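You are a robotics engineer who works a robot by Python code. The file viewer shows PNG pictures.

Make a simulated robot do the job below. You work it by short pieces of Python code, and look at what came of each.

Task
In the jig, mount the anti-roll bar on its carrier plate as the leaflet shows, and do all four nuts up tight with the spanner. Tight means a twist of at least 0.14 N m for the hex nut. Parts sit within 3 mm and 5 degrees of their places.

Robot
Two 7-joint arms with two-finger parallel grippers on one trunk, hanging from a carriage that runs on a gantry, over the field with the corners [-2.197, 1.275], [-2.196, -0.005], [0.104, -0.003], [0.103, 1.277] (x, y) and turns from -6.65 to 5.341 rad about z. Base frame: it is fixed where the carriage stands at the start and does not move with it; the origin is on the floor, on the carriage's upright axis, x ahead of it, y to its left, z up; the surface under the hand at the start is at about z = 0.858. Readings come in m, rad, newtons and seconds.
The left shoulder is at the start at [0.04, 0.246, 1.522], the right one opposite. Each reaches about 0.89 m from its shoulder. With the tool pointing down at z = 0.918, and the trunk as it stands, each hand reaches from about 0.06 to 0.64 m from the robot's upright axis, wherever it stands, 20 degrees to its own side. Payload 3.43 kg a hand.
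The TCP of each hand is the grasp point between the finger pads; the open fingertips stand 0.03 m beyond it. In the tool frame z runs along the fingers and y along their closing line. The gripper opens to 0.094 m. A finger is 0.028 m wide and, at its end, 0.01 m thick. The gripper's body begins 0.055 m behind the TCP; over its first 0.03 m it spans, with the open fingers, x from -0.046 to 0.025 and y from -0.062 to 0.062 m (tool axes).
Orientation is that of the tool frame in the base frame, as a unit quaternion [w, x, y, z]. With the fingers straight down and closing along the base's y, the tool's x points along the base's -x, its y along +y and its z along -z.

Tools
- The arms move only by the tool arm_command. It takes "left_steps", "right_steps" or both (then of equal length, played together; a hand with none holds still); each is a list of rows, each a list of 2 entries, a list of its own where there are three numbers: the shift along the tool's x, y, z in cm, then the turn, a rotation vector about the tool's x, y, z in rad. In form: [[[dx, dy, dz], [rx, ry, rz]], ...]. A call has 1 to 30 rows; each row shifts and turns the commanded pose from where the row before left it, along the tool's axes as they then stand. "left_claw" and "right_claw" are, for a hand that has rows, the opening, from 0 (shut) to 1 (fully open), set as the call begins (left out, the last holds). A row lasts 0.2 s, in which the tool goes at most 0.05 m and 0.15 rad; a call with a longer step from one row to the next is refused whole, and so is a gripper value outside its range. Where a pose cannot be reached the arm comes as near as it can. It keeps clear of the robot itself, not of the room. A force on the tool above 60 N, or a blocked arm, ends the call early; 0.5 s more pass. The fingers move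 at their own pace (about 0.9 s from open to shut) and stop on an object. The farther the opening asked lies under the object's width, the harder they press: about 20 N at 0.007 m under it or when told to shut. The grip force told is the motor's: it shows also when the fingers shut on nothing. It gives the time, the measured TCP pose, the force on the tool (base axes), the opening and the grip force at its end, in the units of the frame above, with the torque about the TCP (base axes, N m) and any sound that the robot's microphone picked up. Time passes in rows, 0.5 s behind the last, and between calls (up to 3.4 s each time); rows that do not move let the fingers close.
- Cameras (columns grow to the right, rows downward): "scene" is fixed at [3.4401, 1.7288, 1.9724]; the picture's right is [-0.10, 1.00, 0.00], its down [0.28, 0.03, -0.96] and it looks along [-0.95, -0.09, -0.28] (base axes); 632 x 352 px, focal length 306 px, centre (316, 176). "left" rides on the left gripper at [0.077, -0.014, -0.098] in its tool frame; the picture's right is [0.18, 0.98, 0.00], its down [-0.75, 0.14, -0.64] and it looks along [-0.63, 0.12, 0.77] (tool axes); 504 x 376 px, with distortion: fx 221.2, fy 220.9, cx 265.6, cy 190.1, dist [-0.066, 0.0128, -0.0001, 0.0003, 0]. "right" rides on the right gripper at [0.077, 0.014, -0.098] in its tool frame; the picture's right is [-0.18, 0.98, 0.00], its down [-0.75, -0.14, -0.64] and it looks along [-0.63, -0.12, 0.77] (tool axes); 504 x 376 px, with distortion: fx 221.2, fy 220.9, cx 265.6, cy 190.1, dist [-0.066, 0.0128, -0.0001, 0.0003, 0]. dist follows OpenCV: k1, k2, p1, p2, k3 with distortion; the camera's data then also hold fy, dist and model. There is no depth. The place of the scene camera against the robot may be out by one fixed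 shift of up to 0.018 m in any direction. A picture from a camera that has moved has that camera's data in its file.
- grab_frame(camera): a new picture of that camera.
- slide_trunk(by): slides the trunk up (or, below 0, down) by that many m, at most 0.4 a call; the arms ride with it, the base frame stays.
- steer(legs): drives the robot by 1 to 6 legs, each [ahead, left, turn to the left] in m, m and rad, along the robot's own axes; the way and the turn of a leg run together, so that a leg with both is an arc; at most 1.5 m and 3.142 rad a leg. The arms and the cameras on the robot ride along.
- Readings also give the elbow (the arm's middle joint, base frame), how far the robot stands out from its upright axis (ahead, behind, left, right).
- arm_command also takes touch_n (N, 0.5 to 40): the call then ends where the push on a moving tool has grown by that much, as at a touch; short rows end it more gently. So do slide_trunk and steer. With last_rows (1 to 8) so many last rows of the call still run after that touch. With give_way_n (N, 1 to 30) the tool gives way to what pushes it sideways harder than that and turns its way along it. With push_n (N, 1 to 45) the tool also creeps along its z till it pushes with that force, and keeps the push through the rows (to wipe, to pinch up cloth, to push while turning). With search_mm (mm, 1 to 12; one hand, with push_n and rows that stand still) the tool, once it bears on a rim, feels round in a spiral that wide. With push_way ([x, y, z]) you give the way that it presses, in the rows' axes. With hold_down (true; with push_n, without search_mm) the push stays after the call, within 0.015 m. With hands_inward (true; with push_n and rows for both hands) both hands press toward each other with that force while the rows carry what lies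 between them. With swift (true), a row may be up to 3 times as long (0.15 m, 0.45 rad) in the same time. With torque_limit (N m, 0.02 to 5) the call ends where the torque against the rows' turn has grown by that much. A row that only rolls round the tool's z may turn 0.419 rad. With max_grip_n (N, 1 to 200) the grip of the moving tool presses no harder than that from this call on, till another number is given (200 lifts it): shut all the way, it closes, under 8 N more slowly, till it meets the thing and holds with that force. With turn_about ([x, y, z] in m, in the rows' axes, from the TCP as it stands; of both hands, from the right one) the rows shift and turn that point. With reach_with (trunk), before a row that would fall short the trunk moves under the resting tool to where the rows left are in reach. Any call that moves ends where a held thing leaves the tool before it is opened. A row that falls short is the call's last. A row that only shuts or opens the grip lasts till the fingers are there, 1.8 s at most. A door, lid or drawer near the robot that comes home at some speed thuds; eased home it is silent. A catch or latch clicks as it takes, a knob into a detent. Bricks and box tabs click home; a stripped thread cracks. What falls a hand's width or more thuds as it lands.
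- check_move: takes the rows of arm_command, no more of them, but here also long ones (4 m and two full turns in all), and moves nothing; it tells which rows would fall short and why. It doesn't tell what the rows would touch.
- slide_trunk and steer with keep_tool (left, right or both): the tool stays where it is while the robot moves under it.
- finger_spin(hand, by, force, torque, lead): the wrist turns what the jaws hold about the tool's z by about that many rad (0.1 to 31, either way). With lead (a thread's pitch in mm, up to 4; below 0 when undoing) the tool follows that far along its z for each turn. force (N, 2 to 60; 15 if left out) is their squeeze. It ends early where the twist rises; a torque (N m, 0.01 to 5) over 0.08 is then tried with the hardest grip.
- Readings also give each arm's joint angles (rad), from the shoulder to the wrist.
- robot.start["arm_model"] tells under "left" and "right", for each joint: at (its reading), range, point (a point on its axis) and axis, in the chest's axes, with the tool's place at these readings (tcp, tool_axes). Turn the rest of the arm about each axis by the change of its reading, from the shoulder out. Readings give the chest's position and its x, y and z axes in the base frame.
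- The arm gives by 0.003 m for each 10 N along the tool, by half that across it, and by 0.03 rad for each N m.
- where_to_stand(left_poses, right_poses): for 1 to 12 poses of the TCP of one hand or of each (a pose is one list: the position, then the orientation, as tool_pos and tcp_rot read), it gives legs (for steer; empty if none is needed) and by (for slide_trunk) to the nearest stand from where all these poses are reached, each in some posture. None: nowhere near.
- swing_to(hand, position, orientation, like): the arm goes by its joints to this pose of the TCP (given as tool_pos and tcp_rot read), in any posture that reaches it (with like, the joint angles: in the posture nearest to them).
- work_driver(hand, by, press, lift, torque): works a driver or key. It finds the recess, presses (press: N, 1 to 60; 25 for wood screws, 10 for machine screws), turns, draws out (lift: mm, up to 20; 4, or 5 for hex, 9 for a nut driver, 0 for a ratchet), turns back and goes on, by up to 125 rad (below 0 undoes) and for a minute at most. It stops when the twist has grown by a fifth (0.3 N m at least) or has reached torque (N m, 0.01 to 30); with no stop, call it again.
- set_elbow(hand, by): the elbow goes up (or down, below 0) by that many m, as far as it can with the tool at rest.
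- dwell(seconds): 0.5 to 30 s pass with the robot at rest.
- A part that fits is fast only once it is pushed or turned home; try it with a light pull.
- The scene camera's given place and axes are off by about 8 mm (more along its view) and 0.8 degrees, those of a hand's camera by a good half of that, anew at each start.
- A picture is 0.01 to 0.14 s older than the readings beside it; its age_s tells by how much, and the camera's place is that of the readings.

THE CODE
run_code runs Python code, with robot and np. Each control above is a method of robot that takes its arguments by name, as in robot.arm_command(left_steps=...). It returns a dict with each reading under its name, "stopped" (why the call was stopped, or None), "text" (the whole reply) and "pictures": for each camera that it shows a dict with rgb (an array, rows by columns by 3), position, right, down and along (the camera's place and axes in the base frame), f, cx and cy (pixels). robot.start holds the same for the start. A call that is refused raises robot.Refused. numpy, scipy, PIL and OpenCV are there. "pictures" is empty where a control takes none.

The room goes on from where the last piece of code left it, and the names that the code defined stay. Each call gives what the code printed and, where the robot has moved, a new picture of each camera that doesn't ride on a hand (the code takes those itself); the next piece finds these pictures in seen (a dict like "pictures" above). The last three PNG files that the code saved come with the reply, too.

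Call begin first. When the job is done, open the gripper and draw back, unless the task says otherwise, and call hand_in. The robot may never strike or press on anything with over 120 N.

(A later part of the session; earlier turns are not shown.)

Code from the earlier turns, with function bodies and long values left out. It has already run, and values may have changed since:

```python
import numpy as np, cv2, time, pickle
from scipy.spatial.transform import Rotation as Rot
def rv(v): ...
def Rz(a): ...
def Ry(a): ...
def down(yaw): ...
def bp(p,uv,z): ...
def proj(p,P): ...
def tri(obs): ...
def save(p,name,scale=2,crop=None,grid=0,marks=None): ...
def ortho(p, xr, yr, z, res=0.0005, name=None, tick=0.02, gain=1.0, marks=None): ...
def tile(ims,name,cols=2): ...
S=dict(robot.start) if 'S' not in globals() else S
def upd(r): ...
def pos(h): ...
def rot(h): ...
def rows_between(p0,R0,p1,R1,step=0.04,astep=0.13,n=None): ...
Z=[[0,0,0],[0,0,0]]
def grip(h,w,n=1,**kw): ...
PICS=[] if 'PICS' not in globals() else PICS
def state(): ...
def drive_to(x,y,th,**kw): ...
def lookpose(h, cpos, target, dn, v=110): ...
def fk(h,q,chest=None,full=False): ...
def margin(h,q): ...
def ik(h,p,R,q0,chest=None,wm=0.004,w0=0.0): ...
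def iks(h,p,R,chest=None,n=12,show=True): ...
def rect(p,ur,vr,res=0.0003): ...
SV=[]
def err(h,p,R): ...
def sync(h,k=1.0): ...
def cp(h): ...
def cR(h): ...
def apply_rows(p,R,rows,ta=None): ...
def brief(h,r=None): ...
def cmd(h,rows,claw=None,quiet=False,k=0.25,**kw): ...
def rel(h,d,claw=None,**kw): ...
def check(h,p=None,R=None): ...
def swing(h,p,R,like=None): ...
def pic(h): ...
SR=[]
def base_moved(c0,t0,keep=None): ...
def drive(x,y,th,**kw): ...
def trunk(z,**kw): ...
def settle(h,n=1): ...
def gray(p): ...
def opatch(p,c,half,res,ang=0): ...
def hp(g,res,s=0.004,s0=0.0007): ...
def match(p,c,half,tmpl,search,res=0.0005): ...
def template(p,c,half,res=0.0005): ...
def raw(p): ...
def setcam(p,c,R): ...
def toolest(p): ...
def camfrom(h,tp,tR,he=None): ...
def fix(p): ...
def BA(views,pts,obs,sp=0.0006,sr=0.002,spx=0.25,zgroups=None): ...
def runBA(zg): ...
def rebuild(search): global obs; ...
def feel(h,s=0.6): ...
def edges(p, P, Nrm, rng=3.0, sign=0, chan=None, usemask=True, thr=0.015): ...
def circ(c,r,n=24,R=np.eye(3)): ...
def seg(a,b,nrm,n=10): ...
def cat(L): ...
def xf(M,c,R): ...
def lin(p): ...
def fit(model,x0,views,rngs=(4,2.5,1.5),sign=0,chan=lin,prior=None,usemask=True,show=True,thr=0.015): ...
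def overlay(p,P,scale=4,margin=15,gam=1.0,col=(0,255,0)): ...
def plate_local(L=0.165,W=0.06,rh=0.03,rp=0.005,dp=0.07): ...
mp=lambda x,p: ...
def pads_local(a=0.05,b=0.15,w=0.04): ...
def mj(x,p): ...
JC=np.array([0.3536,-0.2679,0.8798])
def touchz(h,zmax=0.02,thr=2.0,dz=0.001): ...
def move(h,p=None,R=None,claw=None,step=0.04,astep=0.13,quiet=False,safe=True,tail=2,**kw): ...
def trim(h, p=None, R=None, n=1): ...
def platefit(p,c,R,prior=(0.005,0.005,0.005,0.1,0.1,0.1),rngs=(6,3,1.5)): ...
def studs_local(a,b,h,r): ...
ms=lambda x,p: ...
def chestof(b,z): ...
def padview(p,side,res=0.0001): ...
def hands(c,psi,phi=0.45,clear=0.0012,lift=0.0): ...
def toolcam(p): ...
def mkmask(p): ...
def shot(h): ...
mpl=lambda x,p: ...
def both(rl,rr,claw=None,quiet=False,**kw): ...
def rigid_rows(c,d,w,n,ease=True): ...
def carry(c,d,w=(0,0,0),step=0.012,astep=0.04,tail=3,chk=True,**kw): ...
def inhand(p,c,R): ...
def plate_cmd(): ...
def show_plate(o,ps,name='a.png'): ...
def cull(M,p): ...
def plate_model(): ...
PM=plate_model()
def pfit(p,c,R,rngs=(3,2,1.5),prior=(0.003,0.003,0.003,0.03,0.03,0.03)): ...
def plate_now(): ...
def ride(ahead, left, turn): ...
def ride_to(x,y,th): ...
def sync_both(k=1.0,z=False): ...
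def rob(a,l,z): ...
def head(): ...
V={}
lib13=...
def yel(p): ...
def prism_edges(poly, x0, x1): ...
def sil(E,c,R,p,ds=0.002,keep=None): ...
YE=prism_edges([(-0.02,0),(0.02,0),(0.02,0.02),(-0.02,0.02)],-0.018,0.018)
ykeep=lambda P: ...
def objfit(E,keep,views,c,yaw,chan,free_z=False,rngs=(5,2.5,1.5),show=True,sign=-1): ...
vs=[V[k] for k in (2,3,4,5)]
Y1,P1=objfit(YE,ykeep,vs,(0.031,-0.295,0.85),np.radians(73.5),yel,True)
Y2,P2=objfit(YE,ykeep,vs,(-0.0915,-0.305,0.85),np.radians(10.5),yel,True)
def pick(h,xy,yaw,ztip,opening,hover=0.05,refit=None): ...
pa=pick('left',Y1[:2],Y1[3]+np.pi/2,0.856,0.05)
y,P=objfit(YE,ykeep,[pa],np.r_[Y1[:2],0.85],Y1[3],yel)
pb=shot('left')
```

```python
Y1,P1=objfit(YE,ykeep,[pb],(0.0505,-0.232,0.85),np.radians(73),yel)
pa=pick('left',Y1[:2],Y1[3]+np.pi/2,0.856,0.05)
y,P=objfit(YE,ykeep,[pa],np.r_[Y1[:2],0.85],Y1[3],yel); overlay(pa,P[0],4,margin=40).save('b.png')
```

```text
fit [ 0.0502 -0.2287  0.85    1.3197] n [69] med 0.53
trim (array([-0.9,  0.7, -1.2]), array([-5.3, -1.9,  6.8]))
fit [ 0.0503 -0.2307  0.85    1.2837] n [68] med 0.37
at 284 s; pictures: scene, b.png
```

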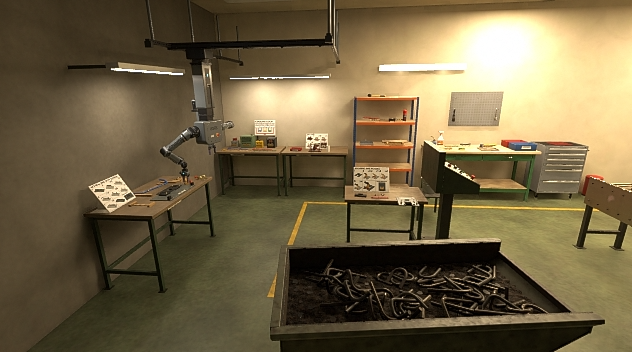

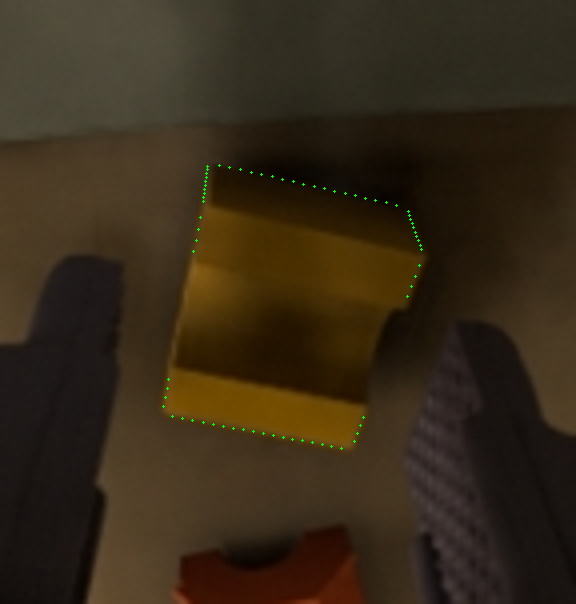

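```python
move('left',(y[0],y[1],0.886),down(y[3]+np.pi/2),step=0.008,touch_n=4,safe=False)
grip('left',0,3)
pa=shot('left'); y2,P=objfit(YE,ykeep,[pa],np.r_[y[:2],0.85],y[3],yel,rngs=(3,2,1.5))
OB=inhand(pa,y2[:3],Rz(y2[3])); print(OB)
rel('left',(0,0,0.07),step=0.02)
SEAT={'R':JC+[0.130,0,0.005],'L':JC+[-0.130,0,0.005]}
def handfor(c,R,ob): 
    Rt=R@ob[1].T; return c-Rt@ob[0],Rt
p,R=handfor(SEAT['R']+[0,0,0.03],np.eye(3),OB); print(p,R)
move('left',p+[0,0,0.01],R); move('left',p-[0,0,0.02],R,step=0.01); trim('left')
pb=shot('left')
c,Rp,_=pfit(pb,JC+[0,0,0.005],np.eye(3),prior=(0.001,0.001,0.001,0.003,0.003,0.003)); print(c,Rot.from_matrix(Rp).as_rotvec())
y3,P3=objfit(YE,ykeep,[pb],pb['ep']+pb['eR']@OB[0],0,yel,rngs=(3,2,1.5))
tile([overlay(pa,P[0],4,margin=30,gam=1.4),overlay(pb,np.r_[P3[0],xf(PM,c,Rp)[0]],3,gam=1.4)],'a.png')
```

```text
l p=[ 0.0492 -0.2304  0.8832] z=[ 0.004 -0.003 -1.   ] yaw=2.857 F=[0.9, 0.0, -0.2] M=[0.01, -0.02, 0.01] open=0.0505 grip=0.0 t=285 {'left_mean force': [-0.07, 0.03, 0.07], 'right_mean force': [-0.09, -0.22, -0.08]}
l p=[ 0.0492 -0.2304  0.8833] z=[ 0.004 -0.003 -1.   ] yaw=2.857 F=[-0.3, -0.2, -0.1] M=[-0.01, 0.02, 0.0] open=0.0356 grip=19.8 t=287 {'left_mean force': [-0.14, -0.08, 0.26], 'right_mean force': [-0.11, 0.09, 0.04]}
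fit [ 0.0508 -0.2312  0.85    1.2803] n [50] med 0.24
(array([0.002 , 0.0001, 0.034 ]), array([[ 0.0055, -0.9999,  0.0032],
       [-1.    , -0.0055,  0.0015],
       [-0.0015, -0.0031, -1.    ]]))
l p=[ 0.0498 -0.2302  0.9548] z=[ 0.004 -0.003 -1.   ] yaw=2.857 F=[-0.2, -0.3, -0.5] M=[0.01, -0.02, 0.0] open=0.0356 grip=19.8 t=288 {'left_mean force': [0.63, 0.32, 0.42], 'right_mean force': [0.45, -0.07, -0.03]}
[ 0.4838 -0.2658  0.9488] [[ 0.0055 -1.     -0.0015]
 [-0.9999 -0.0055 -0.0031]
 [ 0.0032  0.0015 -1.    ]]
l p=[ 0.4835 -0.2649  0.961 ] z=[-0.001 -0.004 -1.   ] yaw=1.576 F=[-0.2, 0.7, -0.1] M=[-0.04, -0.03, -0.01] open=0.0356 grip=20.0 t=291 {'left_mean force': [0.37, 0.12, -0.56], 'right_mean force': [-0.16, -0.35, -0.08]}
l p=[ 0.4828 -0.2658  0.9309] z=[-0.001 -0.004 -1.   ] yaw=1.576 F=[-1.1, 0.4, -0.9] M=[0.03, 0.02, 0.0] open=0.0356 grip=20.1 t=292 {'left_mean force': [0.32, -0.08, -0.54], 'right_mean force': [0.06, 0.04, -0.17]}
trim (array([ 0.2, -0.4, -0.2]), array([-0.8, -0.1,  0.1]))
[ 0.3521 -0.2683  0.8849] [-0.0074  0.0025 -0.0004]
fit [ 0.4836 -0.2693  0.8944 -0.011 ] n [53] med 0.21
at 293 s; pictures: scene, a.png
```

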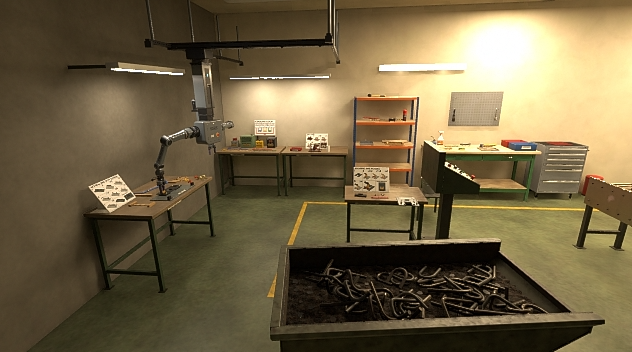

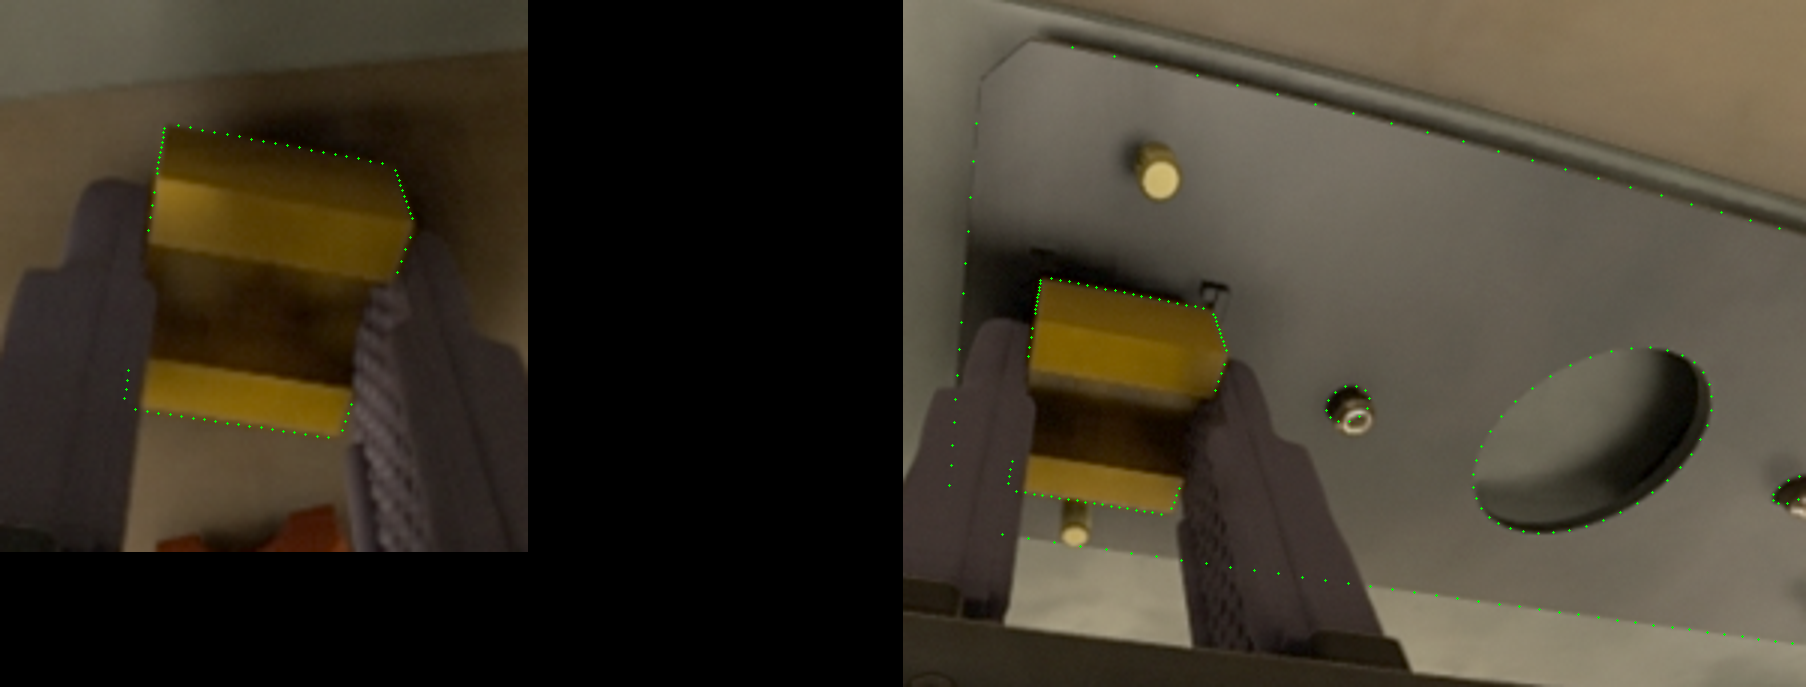

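```python
PTOP=JC+[0,0,0.005]; DA=0.1307; DB=0.0442
def plate_model2():
    P,N,T=PM; k=np.r_[np.arange(40),np.arange(64,len(P))]
    return P[k],N[k],T[k]
PM2=plate_model2(); ST=studs_local(DA,DB,0.014,0.0031)
def register(p,M=None,show=False,extra=None):
    # refine the picture's pose against the plate in the jig; sets p['gp'],p['gR'] (tool pose in the plate-true frame)
    M=PM2 if M is None else M
    P0,N0,_=xf(M,PTOP,np.eye(3)); vis=((P0-p['position'])*N0).sum(1)>-0.1*np.linalg.norm(P0-p['position'],axis=1)
    M=tuple(a[vis] for a in M)
    if extra is not None: M=cat([M,extra])
    o=p['ep'].copy(); M=(M[0]+PTOP-o,M[1],M[2])
    x=fit(lambda x,p: xf(M,o+x[:3],rv(x[3:6])),np.zeros(6),[p],rngs=(3.5,2,1.5),prior=(0.0008,0.0008,0.0006,0.002,0.002,0.002),show=show)
    dR=rv(x[3:6]).T
    p['gp']=o-dR@x[:3]; p['gR']=dR@p['eR']; setcam(p,*camfrom(p['cam'],p['gp'],p['gR'])); p['reg']=x
    return p
def servo(h,ob,target,Rt,n=4,tol=0.00035,M=None,rot_=True,extra=None):
    for i in range(n):
        p=register(shot(h),M,extra=extra); c=p['gp']+p['gR']@ob[0]; R=p['gR']@ob[1]
        d=target-c; w=Rot.from_matrix(Rt@R.T).as_rotvec(); print('servo d',np.round(d*1000,2),'w',np.round(w*1000,1),'reg',np.round(p['reg']*1000,1))
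        if np.linalg.norm(d[:2])<tol and abs(d[2])<0.001 and (np.abs(w).max()<0.012 or not rot_): break
        if i==n-1: break
        w=w*(np.abs(w)>0.005)*rot_
        g=0.8
        move(h,cp(h)+g*d+(np.eye(3)-rv(g*w))@(cR(h)@ob[0]),rv(g*w)@cR(h),quiet=True,safe=False,k=0,step=0.005)
    return p,d
def lower(h,dmax,thr=3.0,dz=0.001,F0=None):
    F0=feel(h) if F0 is None else F0; z0=pos(h)[2]
    for i in range(int(round(dmax/dz))):
        r=cmd(h,rows_between(cp(h),cR(h),cp(h)+[0,0,-dz],cR(h))+[Z,Z,Z],quiet=True,k=0); F=np.array(r[h+'_mean force'])-F0
        if F[2]>thr: break
    print('lowered',i+1,'steps; z',pos(h)[2],'F',F); return F
OB2=inhand(pb,y3[:3],Rz(y3[3])); print(OB,OB2)
OB=(0.5*(OB[0]+OB2[0]),OB[1])
SEAT={'R':PTOP+[DA,0,0],'L':PTOP+[-DA,0,0]}
p_,d=servo('left',OB,SEAT['R']+[0,0,0.005],np.eye(3),n=5)
F=lower('left',0.008,2.5)
p_=register(shot('left')); print('bush',p_['gp']+p_['gR']@OB[0]-SEAT['R'])
save(p_,'a.png',5,crop=(200,70,350,220))
```

```text
(array([0.002 , 0.0001, 0.034 ]), array([[ 0.0055, -0.9999,  0.0032],
       [-1.    , -0.0055,  0.0015],
       [-0.0015, -0.0031, -1.    ]])) (array([ 0.0021, -0.0003,  0.034 ]), array([[ 0.0181, -0.9998,  0.0051],
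       [-0.9998, -0.0182,  0.0009],
       [-0.0007, -0.0051, -1.    ]]))
servo d [-0.44  0.98 -4.68] w [-6.   2.9 -1.9] reg [-1.3 -0.1 -0.1 -7.9  2.3 -0.3]
servo d [-0.44 -0.74 -1.92] w [ 5.6  2.7 -3.3] reg [-1.7 -0.3 -0.3 -3.5  0.6  0.6]
servo d [-0.16  0.28 -0.61] w [-3.5  3.2 -3. ] reg [-1.5  0.4 -0.3 -2.4  0.3 -0.6]
lowered 5 steps; z 0.9208 F [-2.    0.18  6.51]
bush [ 0.0002 -0.0003  0.0017]
at 299 s; pictures: scene, a.png
```

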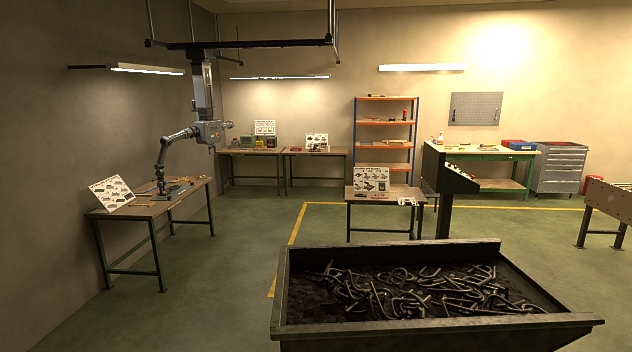

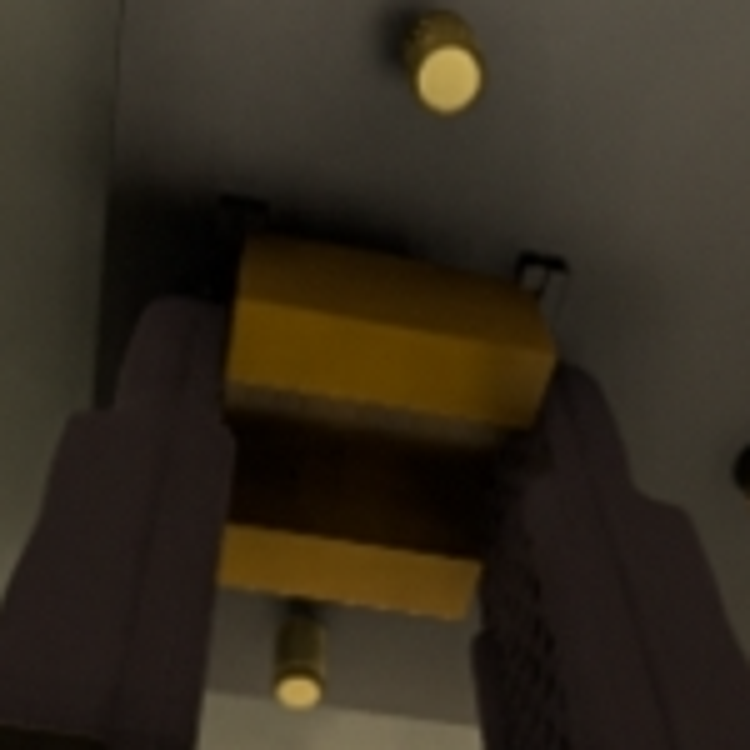

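```python
r=cmd('left',[Z]*3,push_n=7,search_mm=2); print(r['text'][-420:])
p_=register(shot('left')); print('bush',p_['gp']+p_['gR']@OB[0]-SEAT['R'])
y3,P3=objfit(YE,ykeep,[p_],p_['gp']+p_['gR']@OB[0],0,yel,rngs=(3,2,1.5)); print(y3[:3]-SEAT['R'])
save(p_,'a.png',5,crop=(200,70,350,220))
```

```text
l p=[ 0.4834 -0.2647  0.9209] z=[-0.001 -0.007 -1.   ] yaw=1.596 F=[1.8, -3.1, 7.8] M=[0.03, 0.08, -0.02] open=0.0356 grip=20.1 t=316 {'left_mean force': [0.64, -0.62, 6.79], 'right_mean force': [-0.01, 0.0, -0.03], 'the left tool went since the first touch': [0.0001, 0.0003, 0.0001]}
-0.6851, 0.0987, 1.4913]
left joints allow a turn about the tool's z of: [1.571, -4.189]
the left tool went since the first touch: [0.0001, 0.0003, 0.0001]
trunk travel left (down, up): [-0.65, 0.131]
robot x, y, heading: [-0.0972, 0.0554, -1.831]
stands out: [0.405, 0.094, 0.699, 0.653]
chest position: [-0.0957, 0.0497, 1.4964]
chest axes: [[-0.2547, -0.967, 0.0004], [0.967, -0.2547, 0.0008], [-0.0007, 0.0006, 1.0]]
bush [ 0.0006 -0.0004  0.0019]
fit [ 0.4852 -0.2683  0.8867 -0.0051] n [52] med 0.21
[ 0.0009 -0.0004  0.0019]
at 316 s; pictures: scene, a.png
```

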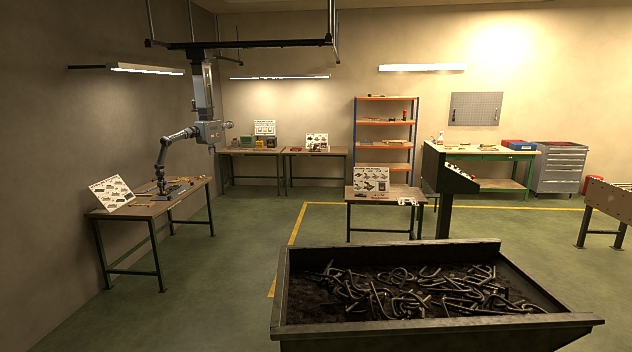

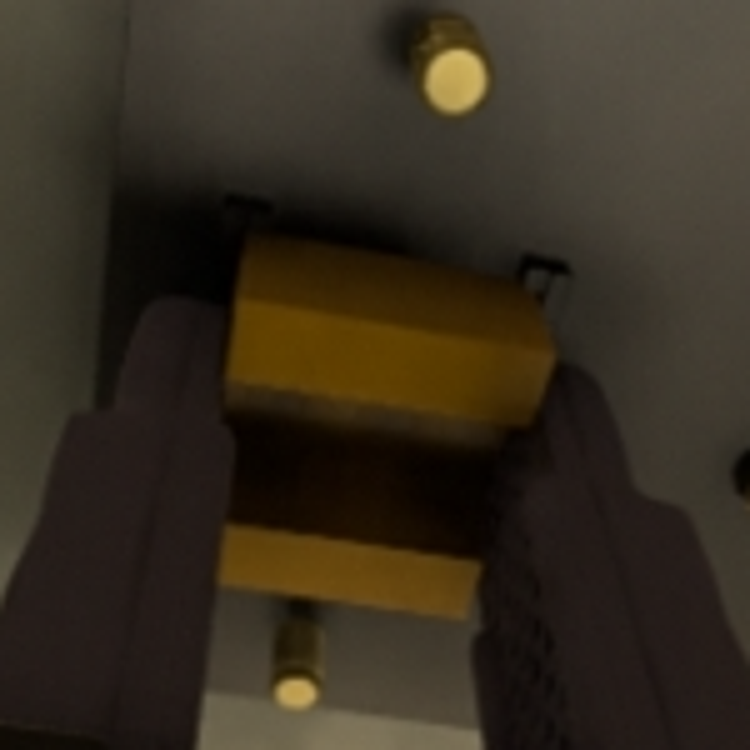

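```python
cmd('left',[[[0,0,-0.1],[0,0,0]],Z,Z],k=0)
grip('left',0.046,3); sync('left',0.7)
rel('left',(0,0,0.04),step=0.015)
def views_of(c,specs,M=None,claw=1,reg=True):
    out=[]
    for (dx,dy,z,yaw,tilt) in specs:
        move('left',(c[0]+dx,c[1]+dy,z),down(yaw*np.pi)@Ry(tilt),quiet=True,claw=claw)
        p=shot('left'); out.append(register(p,M) if reg else p)
    return out
vs=views_of(SEAT['R'],[(0,0.0,0.96,0.5,-0.25),(0,0,0.96,1.0,-0.25)])
y,P=objfit(YE,ykeep,vs,SEAT['R'],0,yel,True); print(y[:3]-SEAT['R'])
tile([overlay(p_,P_,7,margin=20,gam=1.5) for p_,P_ in zip(vs,P)],'a.png')
```

```text
l p=[ 0.4838 -0.2642  0.9206] z=[ 0.    -0.008 -1.   ] yaw=1.579 F=[0.7, -2.8, 2.8] M=[-0.01, -0.02, -0.01] open=0.0356 grip=20.0 t=316 {'left_mean force': [0.8, -2.42, 2.74], 'right_mean force': [-0.35, 0.01, 0.11]}
l p=[ 0.485  -0.2638  0.9197] z=[ 0.    -0.006 -1.   ] yaw=1.579 F=[-0.2, 0.0, -0.6] M=[-0.01, 0.0, -0.02] open=0.0455 grip=0.2 t=318 {'left_mean force': [0.41, -0.78, 0.04], 'right_mean force': [0.27, 0.0, -0.18]}
l p=[ 0.483  -0.2637  0.9589] z=[ 0.    -0.006 -1.   ] yaw=1.579 F=[-0.2, 0.1, 0.2] M=[-0.01, 0.01, -0.01] open=0.0455 grip=0.0 t=319 {'left_mean force': [-0.2, 0.39, -0.15], 'right_mean force': [0.29, -0.03, -0.38]}
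fit [ 0.4837 -0.2674  0.8851  0.004 ] n [72, 82] med 0.31
[-0.0006  0.0005  0.0003]
at 323 s; pictures: scene, a.png
```

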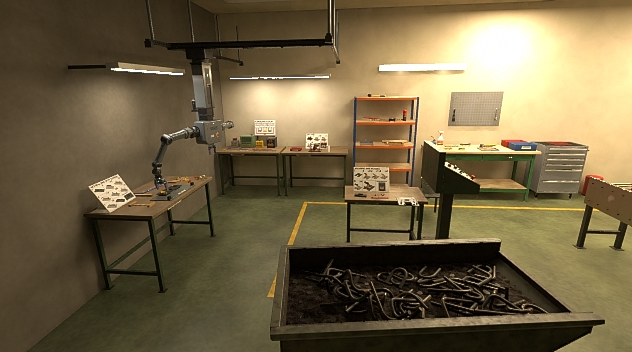

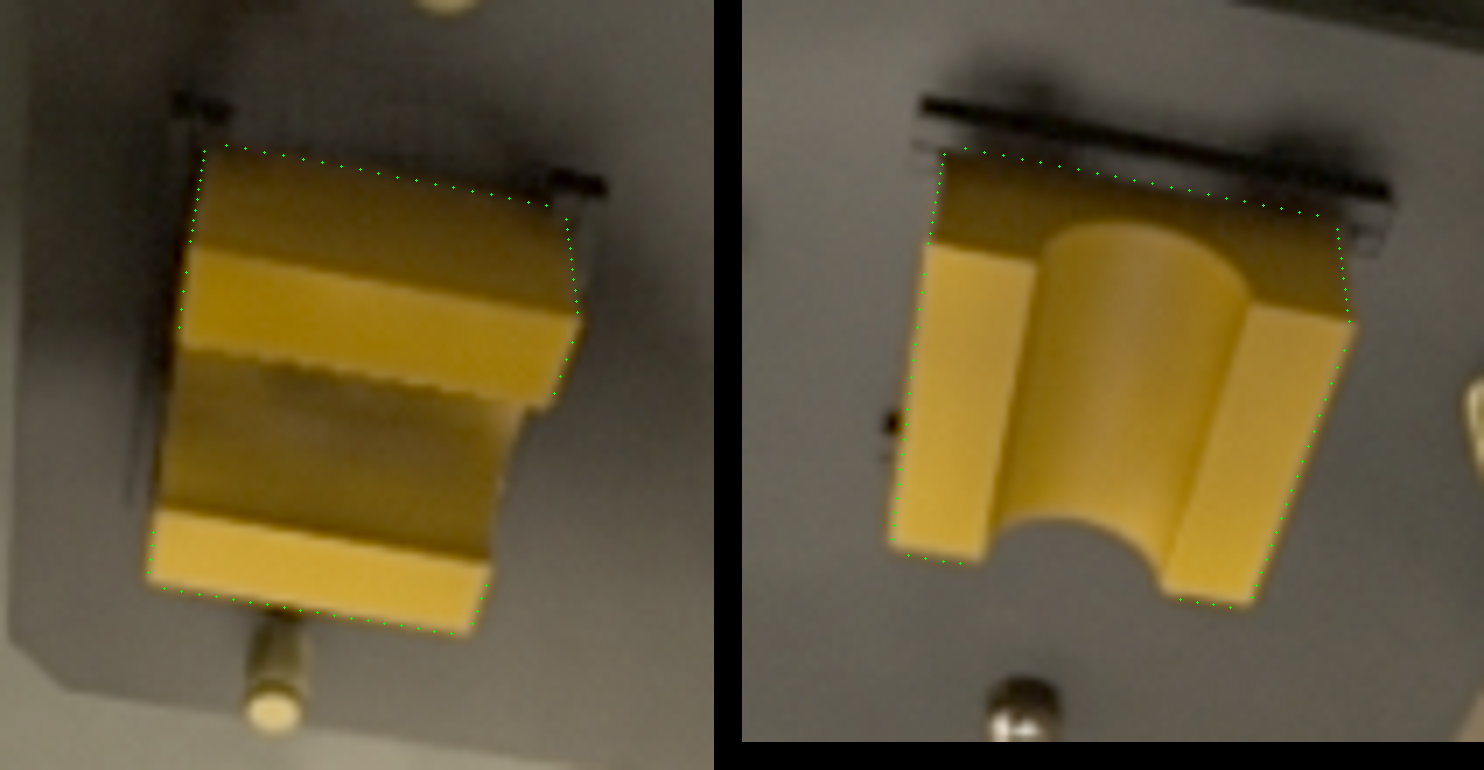

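```python
move('left',(0.2,-0.3,0.99),down(np.pi/2))
pa=pick('left',Y2[:2],Y2[3]+np.pi/2,0.859,0.05)
y,P=objfit(YE,ykeep,[pa],np.r_[Y2[:2],0.85],Y2[3],yel); im0=overlay(pa,P[0],4,margin=40)
im0.save('a.png')
assert np.linalg.norm(y[:2]-Y2[:2])<0.003 and len(edges(pa,*[(P[0])],(sil(YE,y[:3],Rz(y[3]),pa,keep=ykeep)[1]@Rz(y[3]).T,sil(YE,y[:3],Rz(y[3]),pa,keep=ykeep)[2]@Rz(y[3]).T),2,-1,yel,True,0.03))>30 if len(P[0])==len(sil(YE,y[:3],Rz(y[3]),pa,keep=ykeep)[0]) else True
```

```text
l p=[ 0.198  -0.2986  0.9892] z=[-0.001  0.004 -1.   ] yaw=1.567 F=[-0.4, -0.3, -0.5] M=[0.0, 0.0, -0.02] open=0.0939 grip=0.1 t=326 {'left_mean force': [-0.48, -0.1, 0.07], 'right_mean force': [0.12, 0.25, 0.03]}
trim (array([-1.2,  1. , -0.6]), array([-0.,  0., -3.]))
fit [-0.0922 -0.3044  0.85    0.2059] n [62] med 0.15
at 330 s; pictures: scene, a.png
```

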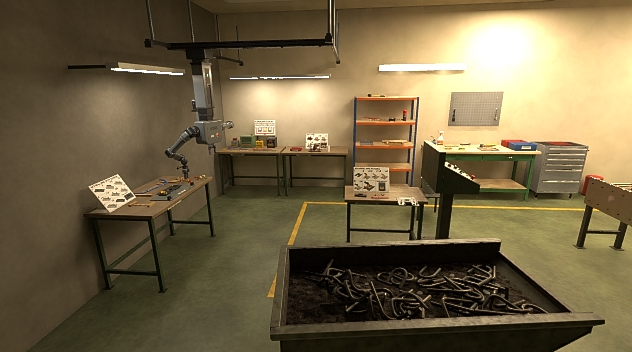

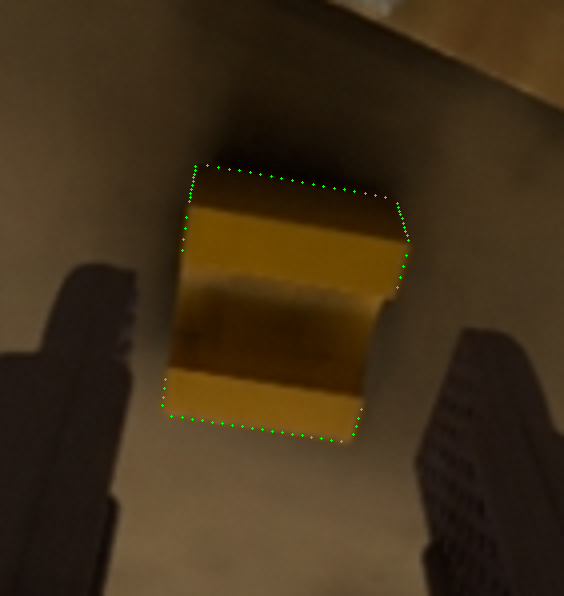

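```python
move('left',(y[0],y[1],0.889),down(y[3]+np.pi/2),step=0.008,touch_n=4,safe=False,quiet=True)
grip('left',0,3)
pa=shot('left'); y2,P=objfit(YE,ykeep,[pa],np.r_[y[:2],0.85],y[3],yel,rngs=(3,2,1.5))
OB=inhand(pa,y2[:3],Rz(y2[3])); print(OB[0])
rel('left',(0,0,0.08),step=0.02,quiet=True)
p,R=handfor(SEAT['L']+[0,0,0.03],np.eye(3),OB)
move('left',p+[0,0,0.02],R,quiet=True); move('left',p-[0,0,0.02],R,step=0.01)
p_,d=servo('left',OB,SEAT['L']+[0,0,0.007],np.eye(3),n=5)
F=lower('left',0.010,2.5)
p_=register(shot('left')); print('bush',p_['gp']+p_['gR']@OB[0]-SEAT['L'])
save(p_,'a.png',5,crop=(200,70,350,220))
```

```text
l p=[-0.0915 -0.3047  0.888 ] z=[-0.002  0.001 -1.   ] yaw=1.782 F=[-0.1, -0.2, 0.3] M=[0.01, 0.01, -0.02] open=0.0359 grip=19.9 t=333 {'left_mean force': [0.21, 0.12, -0.09], 'right_mean force': [0.18, -0.33, -0.04]}
fit [-0.0926 -0.3049  0.85    0.2141] n [48] med 0.26
[-0.0004  0.0001  0.0385]
l p=[ 0.2221 -0.2678  0.934 ] z=[ 0.     0.006 -1.   ] yaw=1.571 F=[-0.7, 0.3, -0.5] M=[0.0, -0.02, 0.01] open=0.0359 grip=19.6 t=338 {'left_mean force': [-0.13, 0.0, -0.43], 'right_mean force': [-0.01, -0.1, 0.28]}
servo d [ 0.81 -0.68 -4.49] w [-12.3   0.4  -3.4] reg [ 0.4  0.2 -0.8 -8.8 -0.8  0.2]
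servo d [-0.74  0.38 -0.73] w [-2.1  1.5  4.5] reg [ 0.4  0.4 -0.5 -8.2 -0.6  1. ]
servo d [-0.82  0.32  0.31] w [-2.1  0.7  4.1] reg [-0.3  0.6  0.3 -6.6 -2.3  1.5]
servo d [ 0.26  0.3  -0.57] w [-3.2  0.3  4.2] reg [ 1.1 -0.1 -0.2 -7.9 -2.   0.2]
servo d [0.31 0.36 0.69] w [-2.3  1.5  4.5] reg [ 0.2  0.2 -0.8 -9.  -1.9  1.1]
lowered 8 steps; z 0.923 F [ 0.44 -0.09  2.67]
bush [-0.0002  0.0001  0.0003]
at 348 s; pictures: scene, a.png
```

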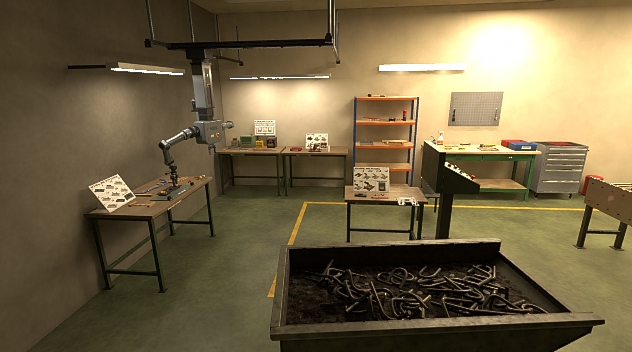

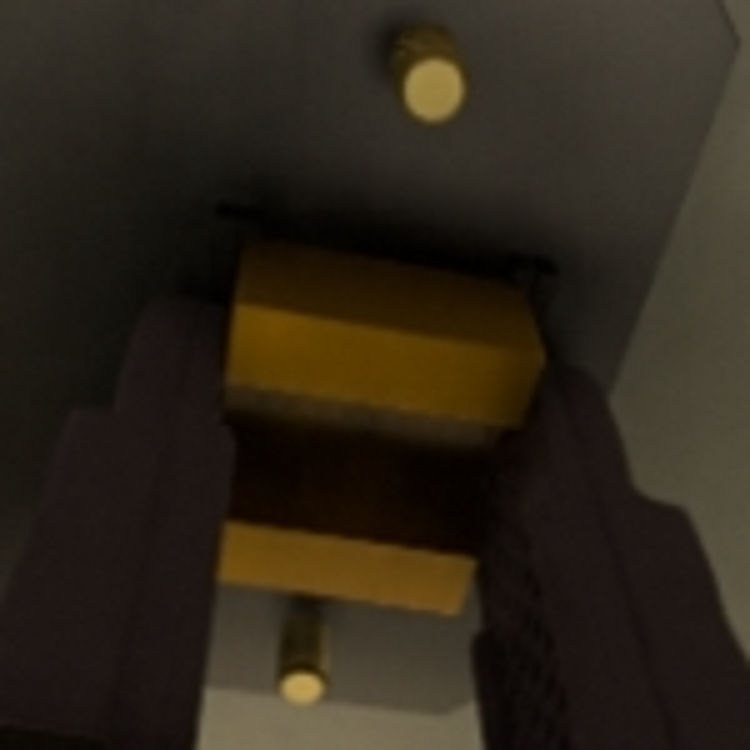

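```python
grip('left',0.046,3); sync('left',0.7)
rel('left',(0,0,0.04),step=0.015,quiet=True)
vs=views_of(SEAT['L'],[(0,0.0,0.96,0.5,-0.25),(0,0,0.96,0.0,-0.25)])
y,P=objfit(YE,ykeep,vs,SEAT['L'],0,yel,True); print(y[:3]-SEAT['L'])
BV=[]
move('left',(0.22,-0.36,1.05),down(0.5*np.pi),quiet=True)
for (x,y_,z,yaw,tilt) in [(0.22,-0.48,1.12,0.5,0.45),(0.09,-0.5,1.02,0.5,0.4),(0.33,-0.50,1.05,0.5,0.45)]:
    try:
        move('left',(x,y_,z),down(yaw*np.pi)@Ry(tilt),quiet=True); BV.append(shot('left')); brief('left')
    except RuntimeError as e: print(e)
tile([save(p_,None,1) for p_ in BV],'a.png',3)
tile([ortho(p_,(-0.08,0.56),(-0.78,-0.38),0.885,0.0009,tick=0.05,gain=1.3) for p_ in BV+[fix(SV[3])]],'b.png',2)
```

```text
l p=[ 0.2236 -0.2678  0.9223] z=[ 0.003 -0.011 -1.   ] yaw=1.565 F=[-0.2, -0.2, 0.1] M=[0.0, 0.01, -0.01] open=0.0457 grip=0.1 t=350 {'left_mean force': [0.03, 0.13, 0.83], 'right_mean force': [-0.06, 0.04, 0.2]}
fit [ 0.2225 -0.2675  0.8847 -0.003 ] n [70, 64] med 0.22
[-0.0004  0.0004 -0.0001]
l p=[ 0.2205 -0.4808  1.1215] z=[-0.001 -0.437 -0.899] yaw=1.570 F=[-0.3, -0.1, -0.7] M=[-0.03, 0.06, 0.04] open=0.0935 grip=0.1 t=360
l p=[ 0.0916 -0.4994  1.0185] z=[ 0.001 -0.391 -0.92 ] yaw=1.574 F=[-0.5, 1.0, 0.3] M=[0.01, 0.02, -0.02] open=0.0935 grip=0.1 t=361
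l p=[ 0.3267 -0.5024  1.0516] z=[-0.003 -0.43  -0.903] yaw=1.570 F=[-0.1, 0.1, -0.5] M=[0.01, 0.0, 0.01] open=0.0935 grip=0.1 t=363
at 363 s; pictures: scene, a.png, b.png
```

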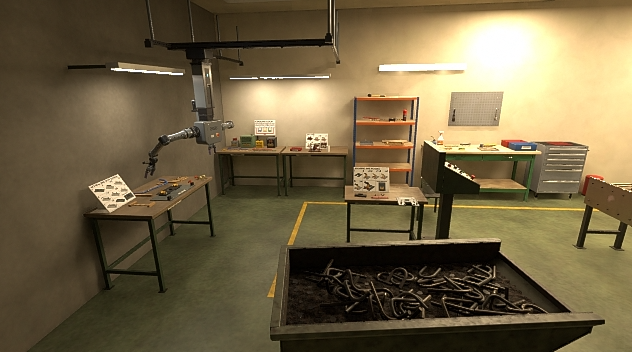

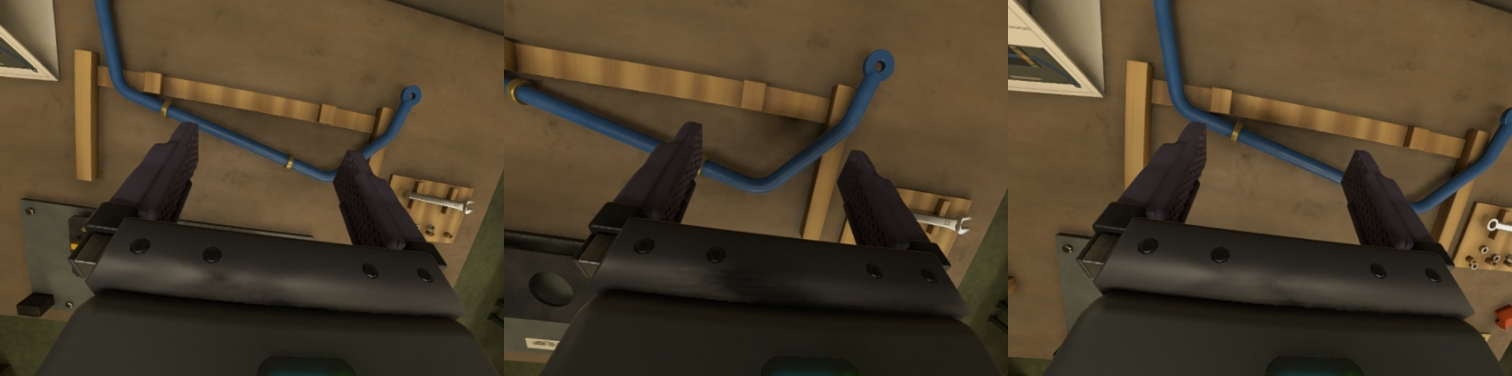

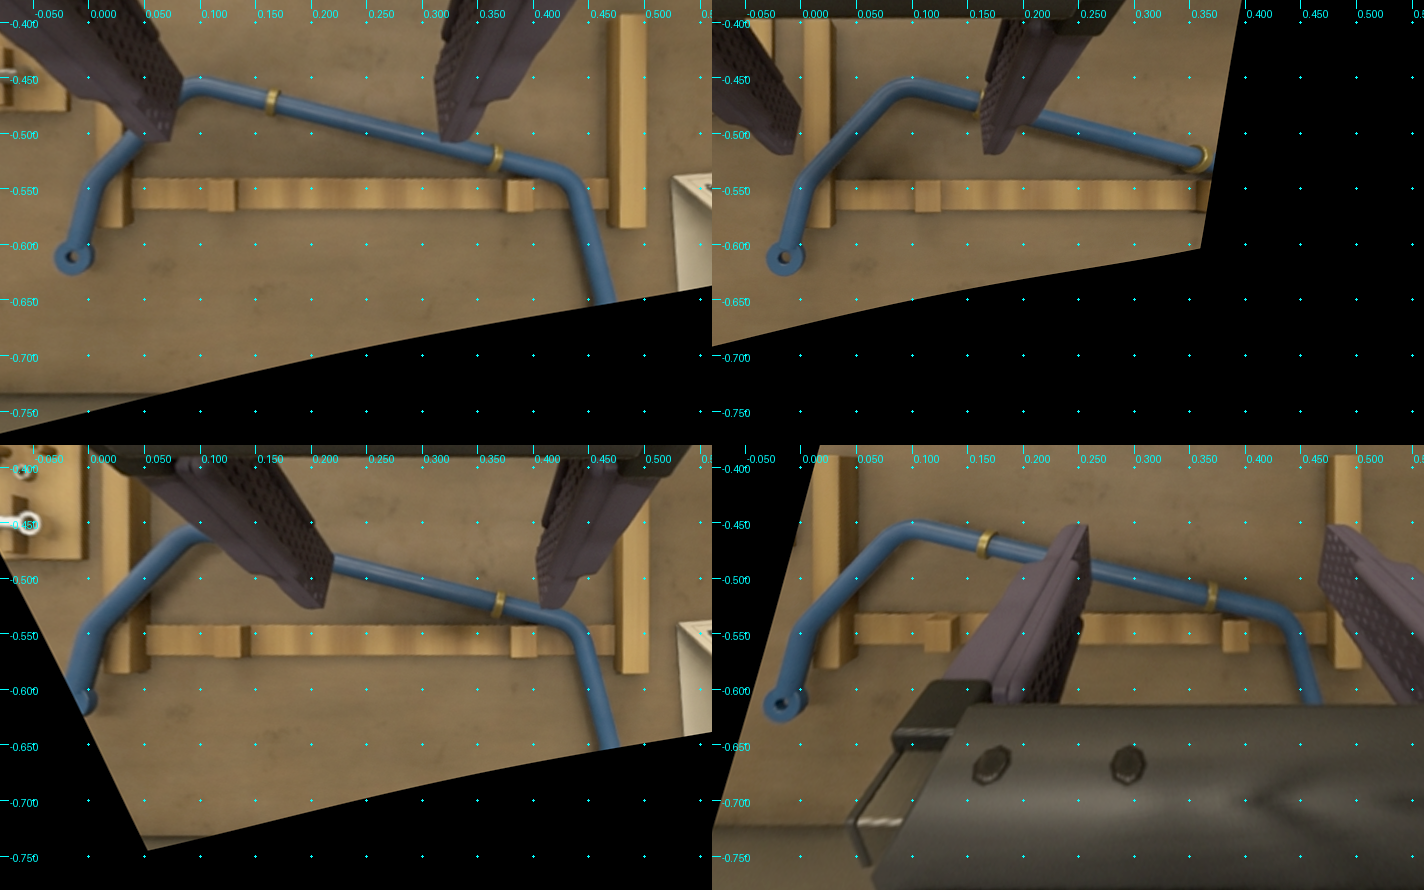

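```python
lib14=r'''
def blu(p):
    if 'b' not in p:
        a=p['rgb'].astype(np.float32)+6; p['b']=(a[...,2]-a[...,0])/(a[...,2]+a[...,0])*2
    return p['b']
def tube_sil(a,b,r,o,n):
    a=np.array(a,float); b=np.array(b,float); t=(b-a)/np.linalg.norm(b-a); s=(np.arange(n)+0.5)/n; C=a+s[:,None]*(b-a)
    v=o-C; v=v-np.outer(v@t,t); d=np.linalg.norm(v,axis=1,keepdims=True); v=v/d; w=np.cross(t,v)
    k=r/d; out=[]
    for sg in (-1,1):
        N=k*v+sg*np.sqrt(1-k*k)*w; out.append((C+r*N,N,np.tile(t,(n,1))))
    return cat(out)
def bar_model(c,R,sh,p):
    a,b,y1,y2,r,re,he=sh; o=R.T@(p['position']-c); L=[]
    L.append(tube_sil((-0.092,0,0),(0.092,0,0),r,o,24))
    for s in (-1,1):
        L.append(tube_sil((s*0.115,0,0),(s*(a-0.02),0,0),r,o,5))
        A=np.array([s*a,0,0]); B=np.array([s*b,y1,0]); C=np.array([s*b,y2,0])
        L.append(tube_sil(A+0.17*(B-A),A+0.85*(B-A),r,o,14))
        L.append(tube_sil(B+0.25*(C-B),B+0.68*(C-B),r,o,6))
        an=np.radians(np.arange(-30,211,15)); N=np.c_[np.cos(an),np.sin(an),0*an]; T=np.c_[-np.sin(an),np.cos(an),0*an]
        P=C+re*N; P[:,2]=np.where(((o-P)*N).sum(1)>0,-he,he)*np.sign(o[2]); L.append((P,N,T))
    return xf(cat(L),c,R)
'''
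exec(lib14)
for p_ in (PICS[0],PICS[1],SR[0]): 
    fix(p_)
bv=BV+[SV[3],PICS[0],PICS[1],SR[0]]
print(tri([(BV[1],(879-504,66)),(BV[0],(411,94)),(SV[3],((1047-1008)/2,(1154-752)/2))]))
R0=Rz(np.radians(166))@Ry(0.0)
sh0=[0.175,0.245,0.11,0.18,0.01,0.017,0.005]
m=lambda x,p: bar_model(x[:3],rv(x[3:6])@R0,x[6:],p)
xb=fit(m,np.r_[0.266,-0.497,0.865,0,0.04,0,sh0],bv[:4],rngs=(10,7,4,2.5,1.5),sign=-1,chan=blu,prior=[0.02]*3+[0.2]*3+[0.02]*4+[0.003,0.003,0.002],thr=0.04)
tile([overlay(p_,m(xb,p_)[0],2,gam=1.3) for p_ in bv[:4]],'a.png',2)
```

```text
(array([-0.0145, -0.6118,  0.8851]), [array([-0. , -0.8]), array([0.4, 0.8]), array([0.7, 0.2])])
fit [ 0.2665 -0.4961  0.8727 -0.0165  0.0393  0.0018  0.1854  0.2446  0.1113  0.1788  0.009   0.0153  0.0034] n [130, 103, 112, 128] med 0.16
at 363 s; pictures: a.png
```

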